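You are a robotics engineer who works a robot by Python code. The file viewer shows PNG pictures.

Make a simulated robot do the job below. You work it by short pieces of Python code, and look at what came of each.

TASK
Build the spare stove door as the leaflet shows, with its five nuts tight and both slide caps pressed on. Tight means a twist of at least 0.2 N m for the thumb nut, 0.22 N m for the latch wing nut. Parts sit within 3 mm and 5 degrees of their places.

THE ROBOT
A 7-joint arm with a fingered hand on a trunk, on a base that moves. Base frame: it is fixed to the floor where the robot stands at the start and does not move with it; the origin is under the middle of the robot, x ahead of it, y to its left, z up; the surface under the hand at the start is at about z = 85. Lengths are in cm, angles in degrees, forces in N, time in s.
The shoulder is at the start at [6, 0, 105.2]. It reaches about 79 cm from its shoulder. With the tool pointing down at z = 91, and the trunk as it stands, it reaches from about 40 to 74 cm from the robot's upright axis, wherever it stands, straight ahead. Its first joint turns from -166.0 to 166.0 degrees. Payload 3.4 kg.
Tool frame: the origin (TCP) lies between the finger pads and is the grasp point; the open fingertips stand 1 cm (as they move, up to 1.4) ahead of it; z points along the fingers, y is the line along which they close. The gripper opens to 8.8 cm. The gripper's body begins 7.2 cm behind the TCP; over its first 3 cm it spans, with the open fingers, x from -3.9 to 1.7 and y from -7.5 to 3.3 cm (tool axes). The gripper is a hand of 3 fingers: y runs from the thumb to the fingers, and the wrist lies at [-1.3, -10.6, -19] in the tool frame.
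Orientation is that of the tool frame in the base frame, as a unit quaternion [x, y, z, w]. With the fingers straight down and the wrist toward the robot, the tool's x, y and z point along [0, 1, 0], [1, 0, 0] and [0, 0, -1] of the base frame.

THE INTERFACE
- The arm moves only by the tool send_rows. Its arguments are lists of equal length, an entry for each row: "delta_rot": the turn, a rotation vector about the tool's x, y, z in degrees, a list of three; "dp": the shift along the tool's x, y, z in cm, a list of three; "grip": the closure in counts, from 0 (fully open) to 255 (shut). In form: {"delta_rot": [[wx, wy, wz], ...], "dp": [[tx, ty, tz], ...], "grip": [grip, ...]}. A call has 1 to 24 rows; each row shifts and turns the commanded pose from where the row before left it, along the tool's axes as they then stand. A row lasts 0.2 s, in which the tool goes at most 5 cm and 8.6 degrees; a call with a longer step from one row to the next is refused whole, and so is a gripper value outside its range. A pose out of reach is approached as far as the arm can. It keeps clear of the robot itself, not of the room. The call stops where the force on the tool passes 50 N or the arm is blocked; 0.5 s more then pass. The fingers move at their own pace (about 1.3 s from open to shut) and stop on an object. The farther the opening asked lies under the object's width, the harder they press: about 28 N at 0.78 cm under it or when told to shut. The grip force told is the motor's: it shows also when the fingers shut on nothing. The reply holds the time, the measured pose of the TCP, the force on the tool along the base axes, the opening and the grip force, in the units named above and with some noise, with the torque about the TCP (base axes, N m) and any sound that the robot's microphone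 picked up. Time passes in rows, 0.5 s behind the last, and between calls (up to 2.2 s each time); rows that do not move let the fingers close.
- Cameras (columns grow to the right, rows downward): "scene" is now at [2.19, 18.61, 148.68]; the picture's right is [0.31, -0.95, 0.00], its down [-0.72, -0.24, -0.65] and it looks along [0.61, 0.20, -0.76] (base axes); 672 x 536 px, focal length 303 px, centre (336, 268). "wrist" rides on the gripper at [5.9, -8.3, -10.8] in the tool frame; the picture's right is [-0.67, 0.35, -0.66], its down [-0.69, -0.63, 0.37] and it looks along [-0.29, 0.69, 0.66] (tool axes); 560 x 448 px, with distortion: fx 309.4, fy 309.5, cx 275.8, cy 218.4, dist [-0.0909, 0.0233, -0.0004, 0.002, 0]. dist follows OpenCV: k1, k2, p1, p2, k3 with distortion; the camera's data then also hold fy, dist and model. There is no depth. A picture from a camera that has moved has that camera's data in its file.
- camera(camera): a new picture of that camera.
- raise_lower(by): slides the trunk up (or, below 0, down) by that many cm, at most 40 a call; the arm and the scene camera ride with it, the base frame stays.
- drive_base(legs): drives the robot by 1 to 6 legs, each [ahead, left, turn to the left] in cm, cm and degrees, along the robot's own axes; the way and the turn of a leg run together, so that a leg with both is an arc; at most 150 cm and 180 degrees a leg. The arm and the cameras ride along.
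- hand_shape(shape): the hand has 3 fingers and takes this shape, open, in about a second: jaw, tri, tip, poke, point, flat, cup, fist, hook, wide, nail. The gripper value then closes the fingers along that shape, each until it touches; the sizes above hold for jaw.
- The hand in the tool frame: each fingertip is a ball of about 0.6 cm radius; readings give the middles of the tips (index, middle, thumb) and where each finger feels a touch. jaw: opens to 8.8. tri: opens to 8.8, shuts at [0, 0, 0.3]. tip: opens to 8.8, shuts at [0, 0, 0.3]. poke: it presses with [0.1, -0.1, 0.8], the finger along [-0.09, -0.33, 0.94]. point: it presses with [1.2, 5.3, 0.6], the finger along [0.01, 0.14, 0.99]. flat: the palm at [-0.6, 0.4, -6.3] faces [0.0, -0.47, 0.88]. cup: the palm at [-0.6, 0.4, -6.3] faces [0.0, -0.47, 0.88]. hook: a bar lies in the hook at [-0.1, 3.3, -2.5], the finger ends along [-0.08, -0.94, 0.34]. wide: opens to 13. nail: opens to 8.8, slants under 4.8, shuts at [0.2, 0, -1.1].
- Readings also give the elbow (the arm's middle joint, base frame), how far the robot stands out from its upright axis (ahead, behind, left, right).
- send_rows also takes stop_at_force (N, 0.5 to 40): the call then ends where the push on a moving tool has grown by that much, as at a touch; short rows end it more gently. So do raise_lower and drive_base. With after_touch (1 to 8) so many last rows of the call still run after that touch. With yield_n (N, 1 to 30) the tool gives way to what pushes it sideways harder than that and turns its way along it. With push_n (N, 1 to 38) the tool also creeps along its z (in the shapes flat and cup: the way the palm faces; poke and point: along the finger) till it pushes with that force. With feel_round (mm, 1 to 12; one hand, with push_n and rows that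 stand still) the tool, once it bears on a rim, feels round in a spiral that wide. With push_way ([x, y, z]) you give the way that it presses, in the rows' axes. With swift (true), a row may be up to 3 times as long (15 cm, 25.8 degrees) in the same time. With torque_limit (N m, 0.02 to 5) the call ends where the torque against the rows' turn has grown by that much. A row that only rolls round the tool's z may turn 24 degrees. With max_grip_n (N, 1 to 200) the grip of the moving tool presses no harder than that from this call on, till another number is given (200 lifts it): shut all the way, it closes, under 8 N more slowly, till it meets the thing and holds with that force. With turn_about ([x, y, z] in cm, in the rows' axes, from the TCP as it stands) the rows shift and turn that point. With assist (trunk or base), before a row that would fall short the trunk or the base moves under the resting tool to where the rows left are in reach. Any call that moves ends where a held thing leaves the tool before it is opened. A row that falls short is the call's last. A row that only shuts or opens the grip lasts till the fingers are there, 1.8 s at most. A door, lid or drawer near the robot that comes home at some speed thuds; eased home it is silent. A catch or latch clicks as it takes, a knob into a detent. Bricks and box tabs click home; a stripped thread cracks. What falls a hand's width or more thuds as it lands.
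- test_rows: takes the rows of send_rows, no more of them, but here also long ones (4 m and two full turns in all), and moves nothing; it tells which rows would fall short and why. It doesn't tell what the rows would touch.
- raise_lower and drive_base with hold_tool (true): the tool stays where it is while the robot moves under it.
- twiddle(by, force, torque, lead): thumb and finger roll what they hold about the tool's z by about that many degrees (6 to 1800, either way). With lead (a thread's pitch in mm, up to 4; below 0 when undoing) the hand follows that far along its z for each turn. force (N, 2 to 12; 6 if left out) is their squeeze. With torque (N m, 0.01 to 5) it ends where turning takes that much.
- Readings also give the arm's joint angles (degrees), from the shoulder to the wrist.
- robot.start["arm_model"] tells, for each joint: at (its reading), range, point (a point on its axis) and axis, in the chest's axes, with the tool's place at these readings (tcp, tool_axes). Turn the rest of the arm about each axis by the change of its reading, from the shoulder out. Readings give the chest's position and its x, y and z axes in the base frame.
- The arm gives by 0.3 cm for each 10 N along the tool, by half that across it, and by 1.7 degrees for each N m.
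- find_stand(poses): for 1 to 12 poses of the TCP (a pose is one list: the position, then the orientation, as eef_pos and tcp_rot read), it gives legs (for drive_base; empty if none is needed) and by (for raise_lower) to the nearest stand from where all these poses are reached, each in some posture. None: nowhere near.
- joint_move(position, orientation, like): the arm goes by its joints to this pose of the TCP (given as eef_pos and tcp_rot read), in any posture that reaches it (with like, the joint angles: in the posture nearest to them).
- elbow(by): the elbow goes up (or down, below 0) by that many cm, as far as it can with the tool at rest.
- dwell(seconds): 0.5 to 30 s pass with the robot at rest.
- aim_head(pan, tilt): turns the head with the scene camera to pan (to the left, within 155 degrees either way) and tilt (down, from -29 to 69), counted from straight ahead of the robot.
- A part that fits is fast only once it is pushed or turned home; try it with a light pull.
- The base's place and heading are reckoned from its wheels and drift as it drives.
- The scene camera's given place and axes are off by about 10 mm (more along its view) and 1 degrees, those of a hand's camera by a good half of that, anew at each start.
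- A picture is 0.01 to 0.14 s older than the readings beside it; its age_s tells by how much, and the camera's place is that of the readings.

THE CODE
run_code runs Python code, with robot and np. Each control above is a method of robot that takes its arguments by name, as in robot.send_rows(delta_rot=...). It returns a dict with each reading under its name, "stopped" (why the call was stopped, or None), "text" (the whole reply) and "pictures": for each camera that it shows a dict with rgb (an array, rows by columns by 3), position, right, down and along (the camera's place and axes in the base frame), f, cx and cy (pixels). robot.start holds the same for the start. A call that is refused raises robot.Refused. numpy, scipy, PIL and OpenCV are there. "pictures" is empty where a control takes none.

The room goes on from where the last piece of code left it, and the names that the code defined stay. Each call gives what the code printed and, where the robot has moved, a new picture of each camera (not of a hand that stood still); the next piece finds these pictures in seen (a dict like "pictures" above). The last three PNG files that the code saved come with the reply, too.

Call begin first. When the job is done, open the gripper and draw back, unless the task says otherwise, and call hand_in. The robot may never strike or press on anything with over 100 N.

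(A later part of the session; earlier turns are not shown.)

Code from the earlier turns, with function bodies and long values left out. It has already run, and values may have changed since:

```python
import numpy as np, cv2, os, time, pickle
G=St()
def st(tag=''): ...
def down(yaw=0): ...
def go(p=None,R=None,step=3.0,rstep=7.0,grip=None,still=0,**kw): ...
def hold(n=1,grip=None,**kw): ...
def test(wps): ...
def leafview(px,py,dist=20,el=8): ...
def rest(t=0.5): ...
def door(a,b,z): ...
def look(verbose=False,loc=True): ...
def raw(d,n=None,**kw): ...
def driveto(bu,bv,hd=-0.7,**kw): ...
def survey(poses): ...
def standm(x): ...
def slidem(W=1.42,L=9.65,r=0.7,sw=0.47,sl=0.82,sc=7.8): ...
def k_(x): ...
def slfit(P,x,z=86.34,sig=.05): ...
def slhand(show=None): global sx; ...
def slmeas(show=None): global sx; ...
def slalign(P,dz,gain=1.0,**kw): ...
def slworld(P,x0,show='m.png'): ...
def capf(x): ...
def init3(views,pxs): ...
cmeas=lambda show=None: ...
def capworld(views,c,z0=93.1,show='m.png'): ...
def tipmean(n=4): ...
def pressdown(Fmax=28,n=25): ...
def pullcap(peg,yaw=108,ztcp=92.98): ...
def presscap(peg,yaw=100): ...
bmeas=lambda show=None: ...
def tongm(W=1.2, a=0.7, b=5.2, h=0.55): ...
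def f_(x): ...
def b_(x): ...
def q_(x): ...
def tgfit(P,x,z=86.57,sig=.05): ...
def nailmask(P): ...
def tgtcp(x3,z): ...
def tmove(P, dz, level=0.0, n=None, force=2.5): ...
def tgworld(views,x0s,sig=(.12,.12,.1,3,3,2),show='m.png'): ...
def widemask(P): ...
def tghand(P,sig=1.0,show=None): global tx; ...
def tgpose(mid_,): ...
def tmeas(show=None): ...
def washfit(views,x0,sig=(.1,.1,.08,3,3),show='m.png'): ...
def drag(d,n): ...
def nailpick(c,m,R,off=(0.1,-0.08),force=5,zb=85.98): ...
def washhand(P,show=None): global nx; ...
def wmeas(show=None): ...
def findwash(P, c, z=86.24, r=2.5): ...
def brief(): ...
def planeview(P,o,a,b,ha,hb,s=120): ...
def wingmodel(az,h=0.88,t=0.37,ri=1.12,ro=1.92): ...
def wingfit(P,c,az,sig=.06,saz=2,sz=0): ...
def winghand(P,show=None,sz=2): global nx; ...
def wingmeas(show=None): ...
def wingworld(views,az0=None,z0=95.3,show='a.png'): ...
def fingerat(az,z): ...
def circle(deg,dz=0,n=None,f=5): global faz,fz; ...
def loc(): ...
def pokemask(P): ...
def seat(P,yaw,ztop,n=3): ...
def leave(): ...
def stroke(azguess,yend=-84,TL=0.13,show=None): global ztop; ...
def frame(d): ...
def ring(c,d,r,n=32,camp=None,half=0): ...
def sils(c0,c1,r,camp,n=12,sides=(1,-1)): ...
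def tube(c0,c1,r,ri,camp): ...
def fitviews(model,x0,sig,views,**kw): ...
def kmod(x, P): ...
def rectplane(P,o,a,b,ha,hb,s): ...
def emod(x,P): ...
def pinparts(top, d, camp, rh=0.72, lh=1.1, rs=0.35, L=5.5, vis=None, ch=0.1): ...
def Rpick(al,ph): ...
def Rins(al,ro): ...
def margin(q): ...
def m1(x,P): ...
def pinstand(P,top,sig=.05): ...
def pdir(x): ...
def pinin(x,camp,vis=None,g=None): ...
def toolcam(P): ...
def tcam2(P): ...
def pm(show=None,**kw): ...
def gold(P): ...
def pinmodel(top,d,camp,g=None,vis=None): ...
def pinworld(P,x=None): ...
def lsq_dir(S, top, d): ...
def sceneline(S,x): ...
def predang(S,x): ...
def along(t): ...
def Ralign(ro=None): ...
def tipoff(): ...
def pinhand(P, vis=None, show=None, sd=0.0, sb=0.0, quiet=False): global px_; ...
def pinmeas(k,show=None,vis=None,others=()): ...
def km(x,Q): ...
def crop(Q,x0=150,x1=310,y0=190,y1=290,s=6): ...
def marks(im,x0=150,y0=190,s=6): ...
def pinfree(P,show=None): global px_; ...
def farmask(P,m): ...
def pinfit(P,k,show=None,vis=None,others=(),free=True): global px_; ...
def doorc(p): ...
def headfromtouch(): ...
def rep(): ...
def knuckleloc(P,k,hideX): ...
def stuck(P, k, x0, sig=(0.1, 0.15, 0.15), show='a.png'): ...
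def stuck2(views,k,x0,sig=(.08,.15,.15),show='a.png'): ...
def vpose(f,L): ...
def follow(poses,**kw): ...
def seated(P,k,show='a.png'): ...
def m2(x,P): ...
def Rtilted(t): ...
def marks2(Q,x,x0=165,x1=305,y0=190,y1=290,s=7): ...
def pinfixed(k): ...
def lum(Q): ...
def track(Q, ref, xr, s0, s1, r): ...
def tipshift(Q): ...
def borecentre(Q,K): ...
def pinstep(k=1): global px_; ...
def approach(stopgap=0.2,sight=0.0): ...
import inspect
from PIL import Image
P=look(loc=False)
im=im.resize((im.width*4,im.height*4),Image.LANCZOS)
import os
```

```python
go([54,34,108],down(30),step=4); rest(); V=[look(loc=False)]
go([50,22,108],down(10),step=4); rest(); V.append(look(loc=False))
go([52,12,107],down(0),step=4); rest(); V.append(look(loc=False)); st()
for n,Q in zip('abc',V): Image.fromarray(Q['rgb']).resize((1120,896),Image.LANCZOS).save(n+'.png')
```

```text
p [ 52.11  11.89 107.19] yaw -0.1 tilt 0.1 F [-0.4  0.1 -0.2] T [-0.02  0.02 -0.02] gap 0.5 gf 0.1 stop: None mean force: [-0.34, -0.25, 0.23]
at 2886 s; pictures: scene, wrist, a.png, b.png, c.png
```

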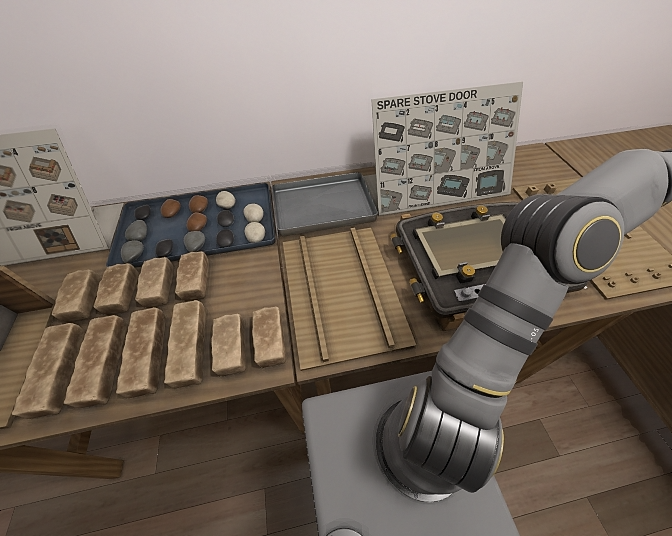

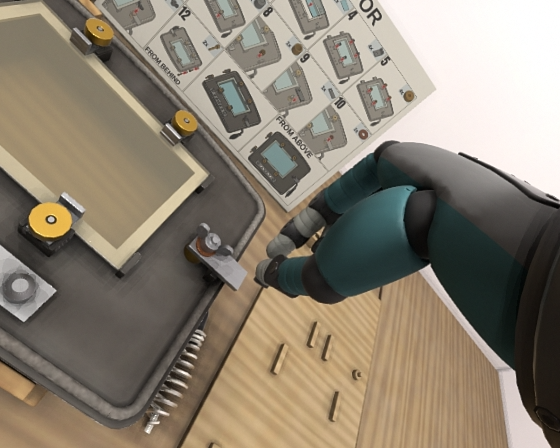

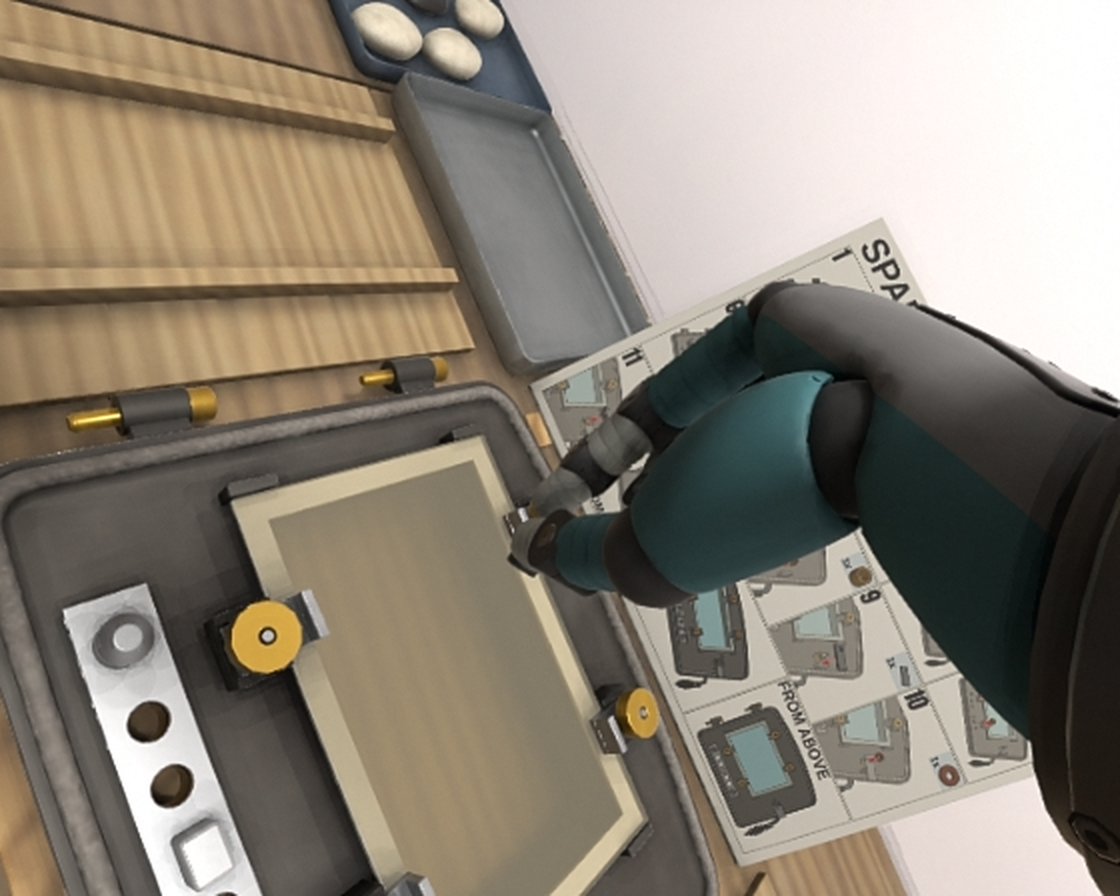

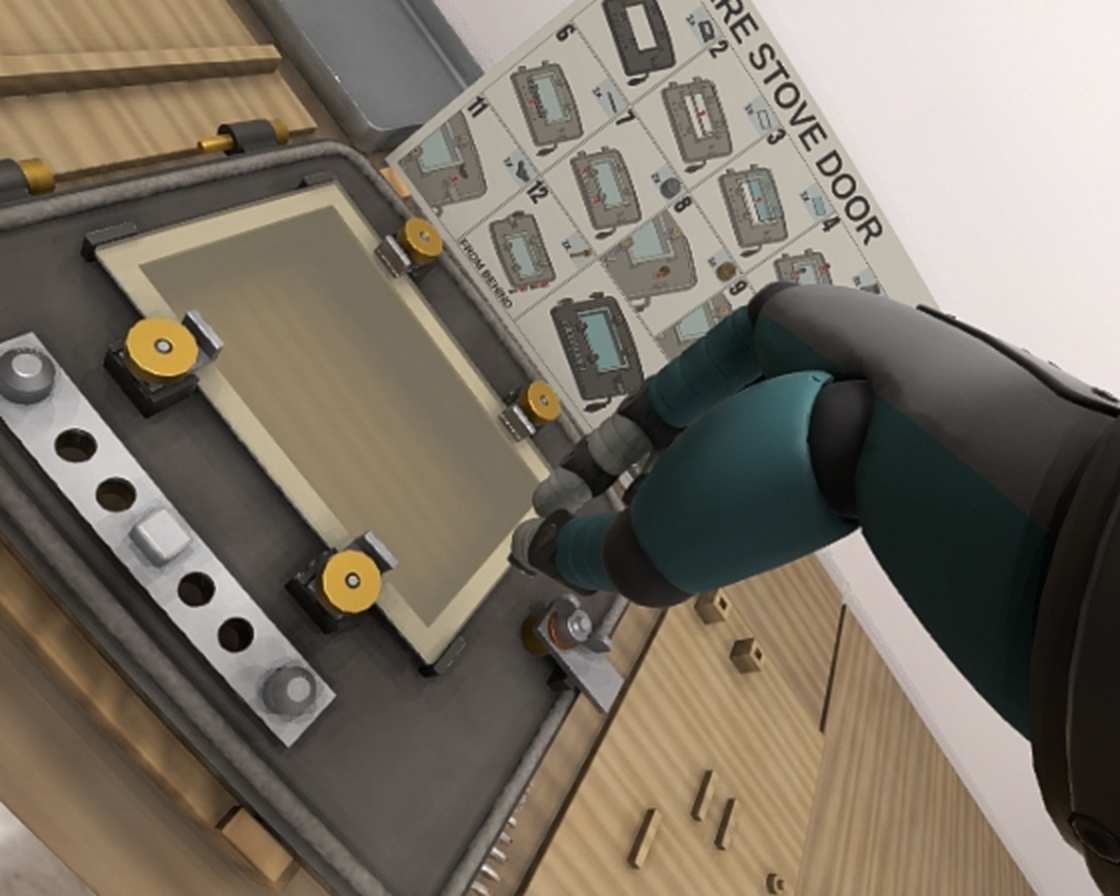

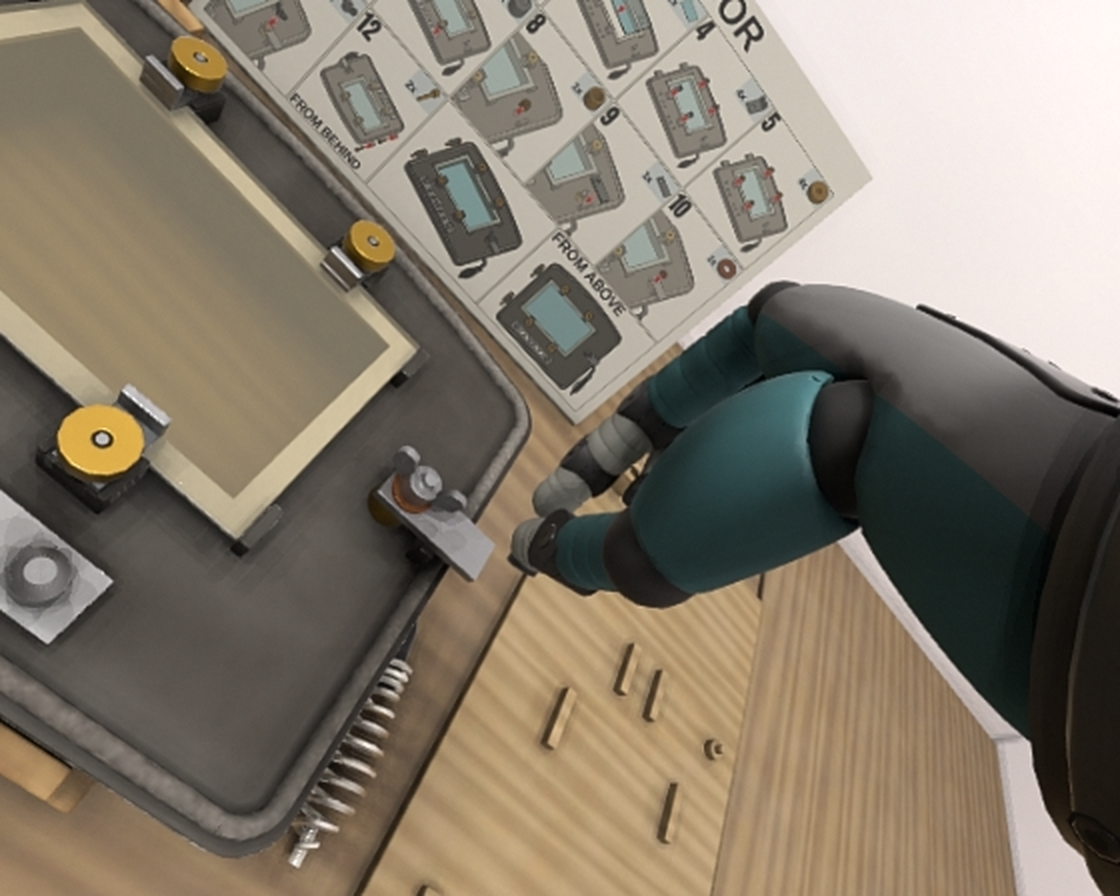

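```python
raw([0,0,5.],n=2)
hold(8,0); st()
print(test([(np.array([52,34,116.]),down(15))]))
go([52,34,116.],down(15),step=4); rest(); st()
u,v=17.2,55.6
r=driveto(2,55.6,stop_at_force=8); rest(); st()
print(G.r['text'])
```

```text
p [ 51.98  12.04 112.19] yaw -0.1 tilt 0.1 F [ 0.6 -1.   0.1] T [ 0.02 -0.01  0.01] gap 8.0 gf 0.1 stop: None mean force: [-0.03, -0.15, -0.03]
every row is in reach
fingertips at the last pose, as now bent (base frame): [[38.7, 53.6, 115.6], [35.2, 50.0, 119.9], [31.0, 47.6, 115.8]]
 p [ 52.29  33.93 115.73] yaw 14.9 tilt 0.2 F [0.5 0.5 0.4] T [ 0.01 -0.01  0.  ] gap 8.0 gf 0.1 stop: None mean force: [-0.38, -0.12, 0.01]
base [ 1.611 55.146 -0.93 ] None 
 p [ 36.87  33.95 115.77] yaw 14.9 tilt 0.2 F [-0.4 -0.1  0.5] T [0.01 0.01 0.  ] gap 8.0 gf 0.1 stop: None mean force: [-0.13, -0.14, 0.02]
clock: 2896.4
eef_pos: [20.9, 44.73, 115.77]
tcp_rot: [0.44, 0.898, 0.001, -0.001]
ft_force: [-0.3, -0.2, 0.5]
mean force: [-0.13, -0.14, 0.02]
torque: [0.01, 0.01, 0.0]
finger_gap: 8.0
finger_force: 0.1
shape: tip
fingertips: [[0.01, 4.69, 0.27], [-0.75, -0.36, -3.98], [-0.01, -5.02, 0.07]]
joint angles: [-20.3, -13.8, -61.3, 95.0, 19.8, 72.1, -61.1]
elbow: [-15.81, 47.69, 130.73]
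trunk travel left (down, up): [-52.2, 6.8]
robot x, y, heading: [-19.82, 50.52, 22.0]
stands out: [40.9, 26.6, 26.5, 30.6]
chest position: [-19.92, 50.84, 104.87]
chest axes: [[0.9269, 0.3753, 0.0007], [-0.3753, 0.9269, -0.0002], [-0.0007, -0.0001, 1.0]]
head pan, tilt: [-12.0, 52.0]
at 2896 s; pictures: scene, wrist
```

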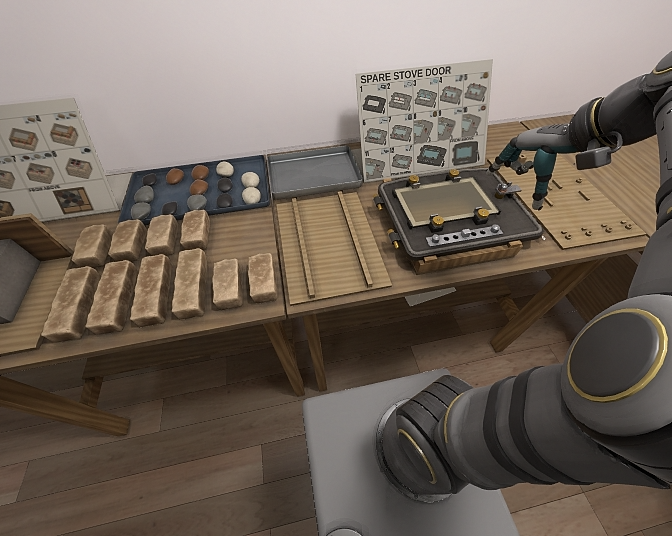

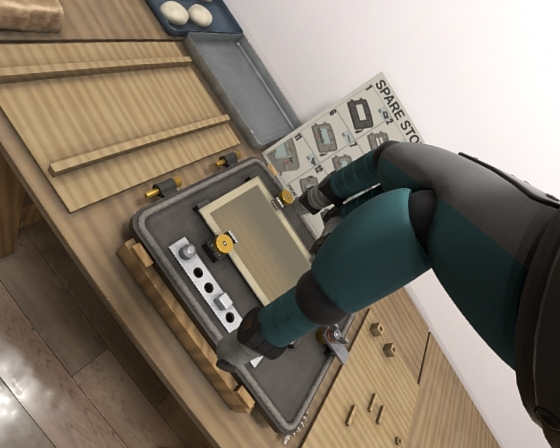

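```python
s0=robot.start['pictures']['scene']['rgb']; s1=seen['scene']['rgb']
Image.fromarray(np.hstack([s0,s1])).save('a.png')
Image.fromarray(s1).crop((350,150,660,340)).resize((1550,950),Image.LANCZOS).save('b.png')
print(sorted(os.listdir('pics'))[:12],len(os.listdir('pics')))
```

```text
['000_scene.json', '000_scene.png', '000_wrist.json', '000_wrist.png', '001_scene.json', '001_scene.png', '001_wrist.json', '001_wrist.png', '003_scene.json', '003_scene.png', '005_scene.json', '005_scene.png'] 2522
at 2896 s; pictures: a.png, b.png
```

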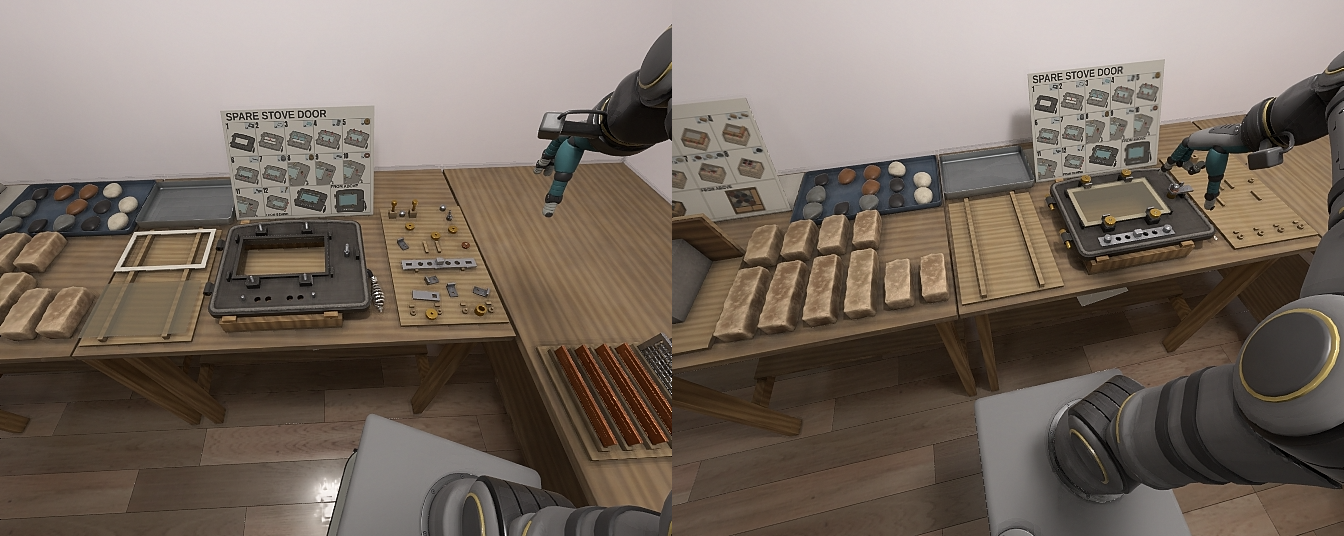

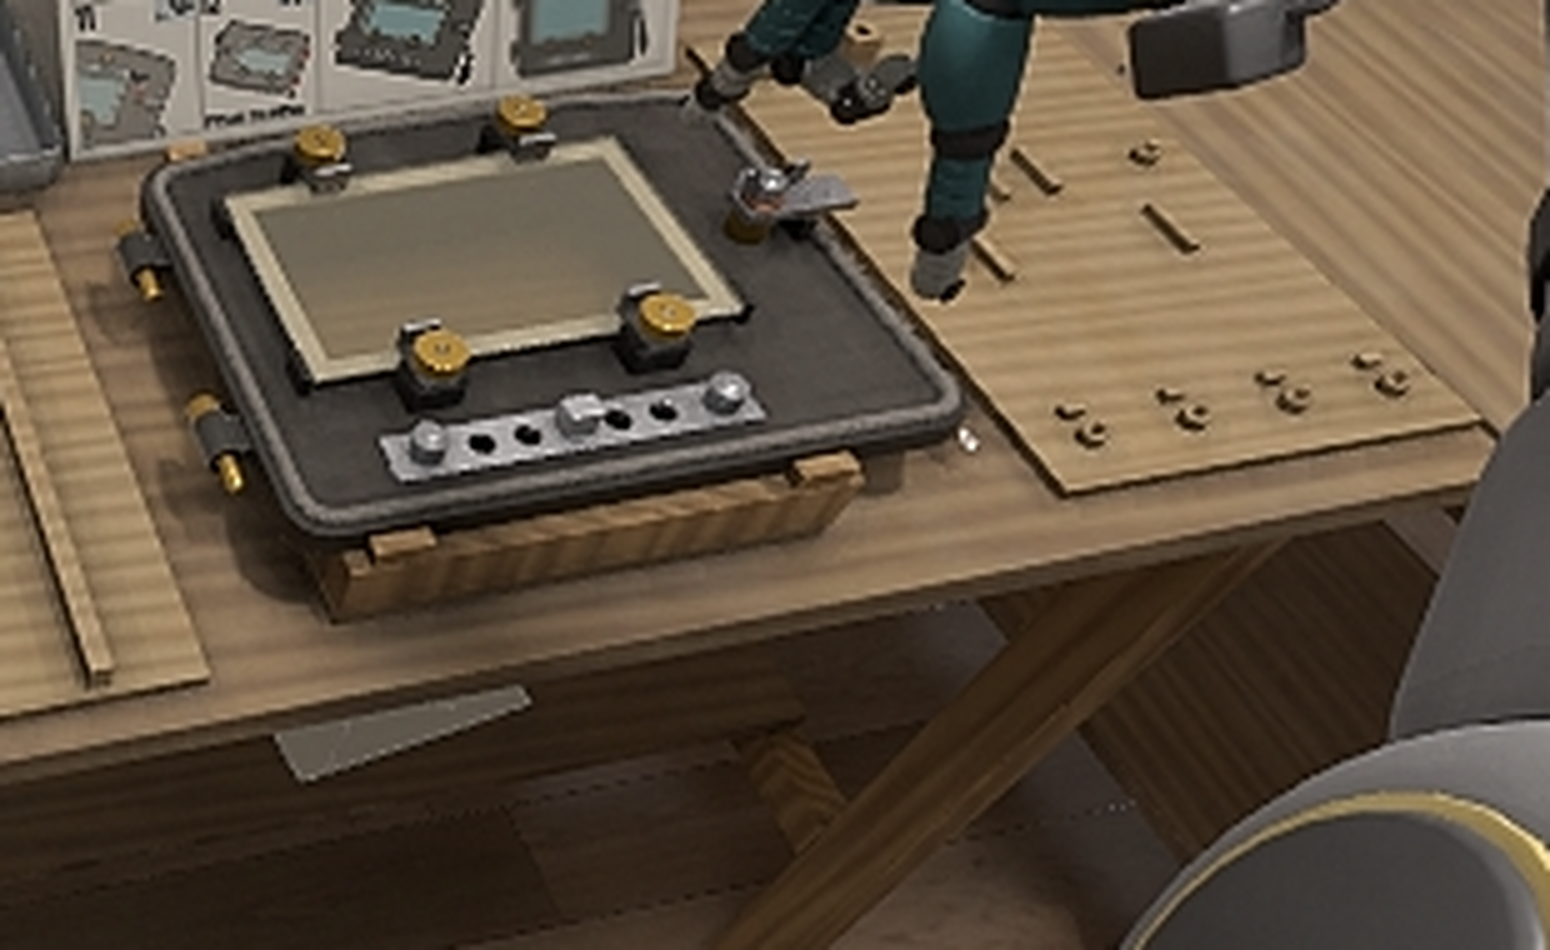

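```python
import json,glob
S=seen['scene']
d=np.array(S['along'])+np.array(S['right'])*(430-S['cx'])/S['f']+np.array(S['down'])*(296-S['cy'])/S['f']
fs=sorted(glob.glob('pics/*_scene.json'),key=lambda s:int(os.path.basename(s).split('_')[0]))
print(len(fs), json.load(open(fs[0])).keys())
last=None; out=[]
for f in fs:
    j=json.load(open(f)); p=np.array(j['position']); a=np.array(j['along'])
    key=np.r_[p,a*30]
    if last is None or np.linalg.norm(key-last)>4:
        out.append((f,p.round(0),a.round(2))); last=key
for o in out[:40]: print(o)
print(S['position'],d)
```

```text
302 dict_keys(['position', 'right', 'down', 'along', 'f', 'cx', 'cy', 'age_s'])
('pics/000_scene.json', array([  2.,  19., 149.]), array([ 0.61,  0.2 , -0.76]))
('pics/003_scene.json', array([ -1.,  10., 148.]), array([ 0.37, -0.44, -0.82]))
('pics/005_scene.json', array([ -5.,  24., 148.]), array([ 0.1 ,  0.57, -0.82]))
('pics/007_scene.json', array([ -0.,  18., 146.]), array([ 0.34,  0.12, -0.93]))
('pics/009_scene.json', array([-13.,  20., 148.]), array([-0.5 ,  0.29, -0.82]))
('pics/011_scene.json', array([  2.,  20., 149.]), array([ 0.61,  0.35, -0.71]))
('pics/014_scene.json', array([ -7.,  29., 149.]), array([ 0.68,  0.2 , -0.71]))
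('pics/027_scene.json', array([  0.,  32., 149.]), array([ 0.68,  0.2 , -0.71]))
('pics/143_scene.json', array([ -8.,  58., 149.]), array([ 0.68,  0.2 , -0.71]))
('pics/168_scene.json', array([ -6.,  55., 153.]), array([ 0.93, -0.05, -0.37]))
('pics/251_scene.json', array([ -9.,  57., 148.]), array([ 0.61,  0.1 , -0.79]))
('pics/339_scene.json', array([-39.,  63., 145.]), array([ 0.66,  0.11, -0.74]))
('pics/380_scene.json', array([-18.,  37., 145.]), array([ 0.66,  0.11, -0.74]))
('pics/514_scene.json', array([  7.,  29., 147.]), array([ 0.52,  0.12, -0.85]))
('pics/574_scene.json', array([  5.,  21., 148.]), array([ 0.38, -0.43, -0.82]))
('pics/586_scene.json', array([  7.,  29., 147.]), array([ 0.51,  0.12, -0.85]))
('pics/785_scene.json', array([  1.,  42., 147.]), array([ 0.51,  0.12, -0.85]))
('pics/840_scene.json', array([  7.,  29., 147.]), array([ 0.51,  0.12, -0.85]))
('pics/1368_scene.json', array([-10.,  28., 149.]), array([-0.71,  0.05, -0.71]))
('pics/1370_scene.json', array([ -2.,  18., 149.]), array([-0.09, -0.64, -0.77]))
('pics/1372_scene.json', array([  7.,  29., 147.]), array([ 0.52,  0.12, -0.85]))
('pics/1705_scene.json', array([  0.,  26., 147.]), array([ 0.52,  0.12, -0.85]))
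('pics/1827_scene.json', array([  8.,  29., 147.]), array([ 0.52,  0.12, -0.85]))
('pics/1867_scene.json', array([ -3.,  24., 147.]), array([ 0.52,  0.12, -0.85]))
('pics/1975_scene.json', array([  8.,  29., 147.]), array([ 0.51,  0.12, -0.85]))
('pics/2008_scene.json', array([ -3.,  25., 147.]), array([ 0.51,  0.12, -0.85]))
('pics/2329_scene.json', array([  5.,  28., 147.]), array([ 0.51,  0.13, -0.85]))
('pics/2715_scene.json', array([  3.,  25., 140.]), array([ 0.51,  0.12, -0.85]))
('pics/2931_scene.json', array([ -4.,  52., 147.]), array([ 0.51,  0.12, -0.85]))
('pics/2947_scene.json', array([ -6.,  53., 146.]), array([ 0.36,  0.18, -0.91]))
('pics/2967_scene.json', array([  4.,  38., 147.]), array([ 0.51,  0.12, -0.85]))
('pics/3021_scene.json', array([ -9.,  70., 147.]), array([ 0.51,  0.12, -0.85]))
('pics/3220_scene.json', array([  7.,  33., 148.]), array([ 0.61,  0.11, -0.79]))
('pics/3248_scene.json', array([ -9.,  71., 148.]), array([ 0.61,  0.11, -0.79]))
('pics/3408_scene.json', array([-23.,  65., 148.]), array([ 0.61,  0.11, -0.79]))
[-23.17  64.71 148.03] [ 0.589 -0.211 -0.845]
at 2896 s; pictures: none, as the robot has not moved
```

```python
ims=[np.array(Image.open(f'pics/{n}_scene.png').convert('RGB')) for n in ('014','143','339','380')]
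Image.fromarray(np.vstack([np.hstack(ims[:2]),np.hstack(ims[2:])])).save('a.png')
```

```text
at 2896 s; pictures: a.png
```

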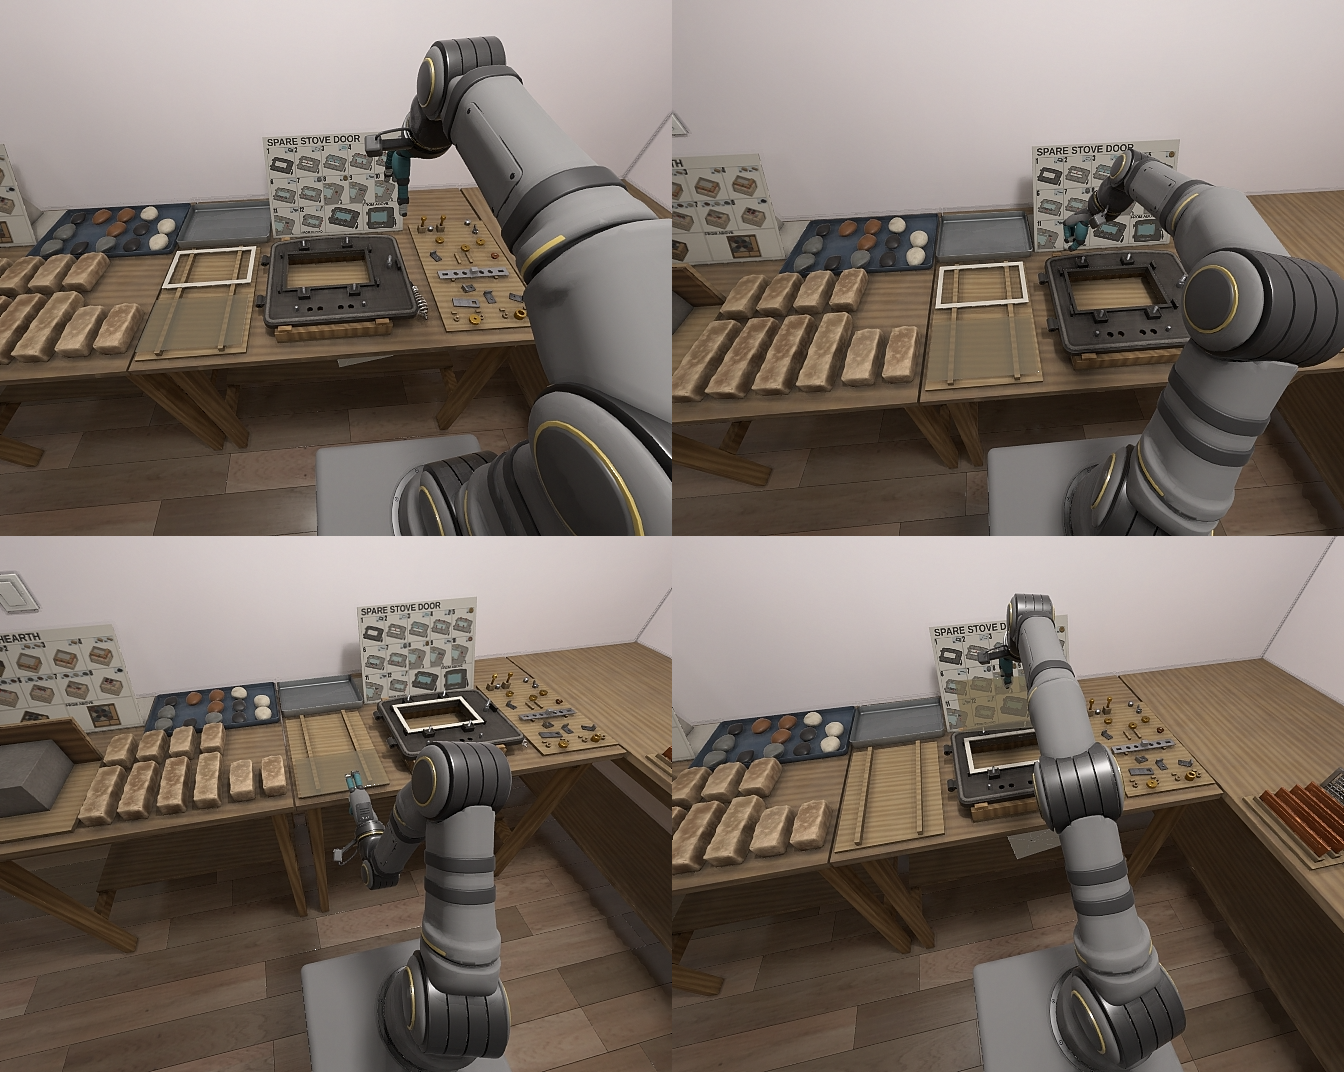

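Request:
hand_in()

```text
Handed in.
```

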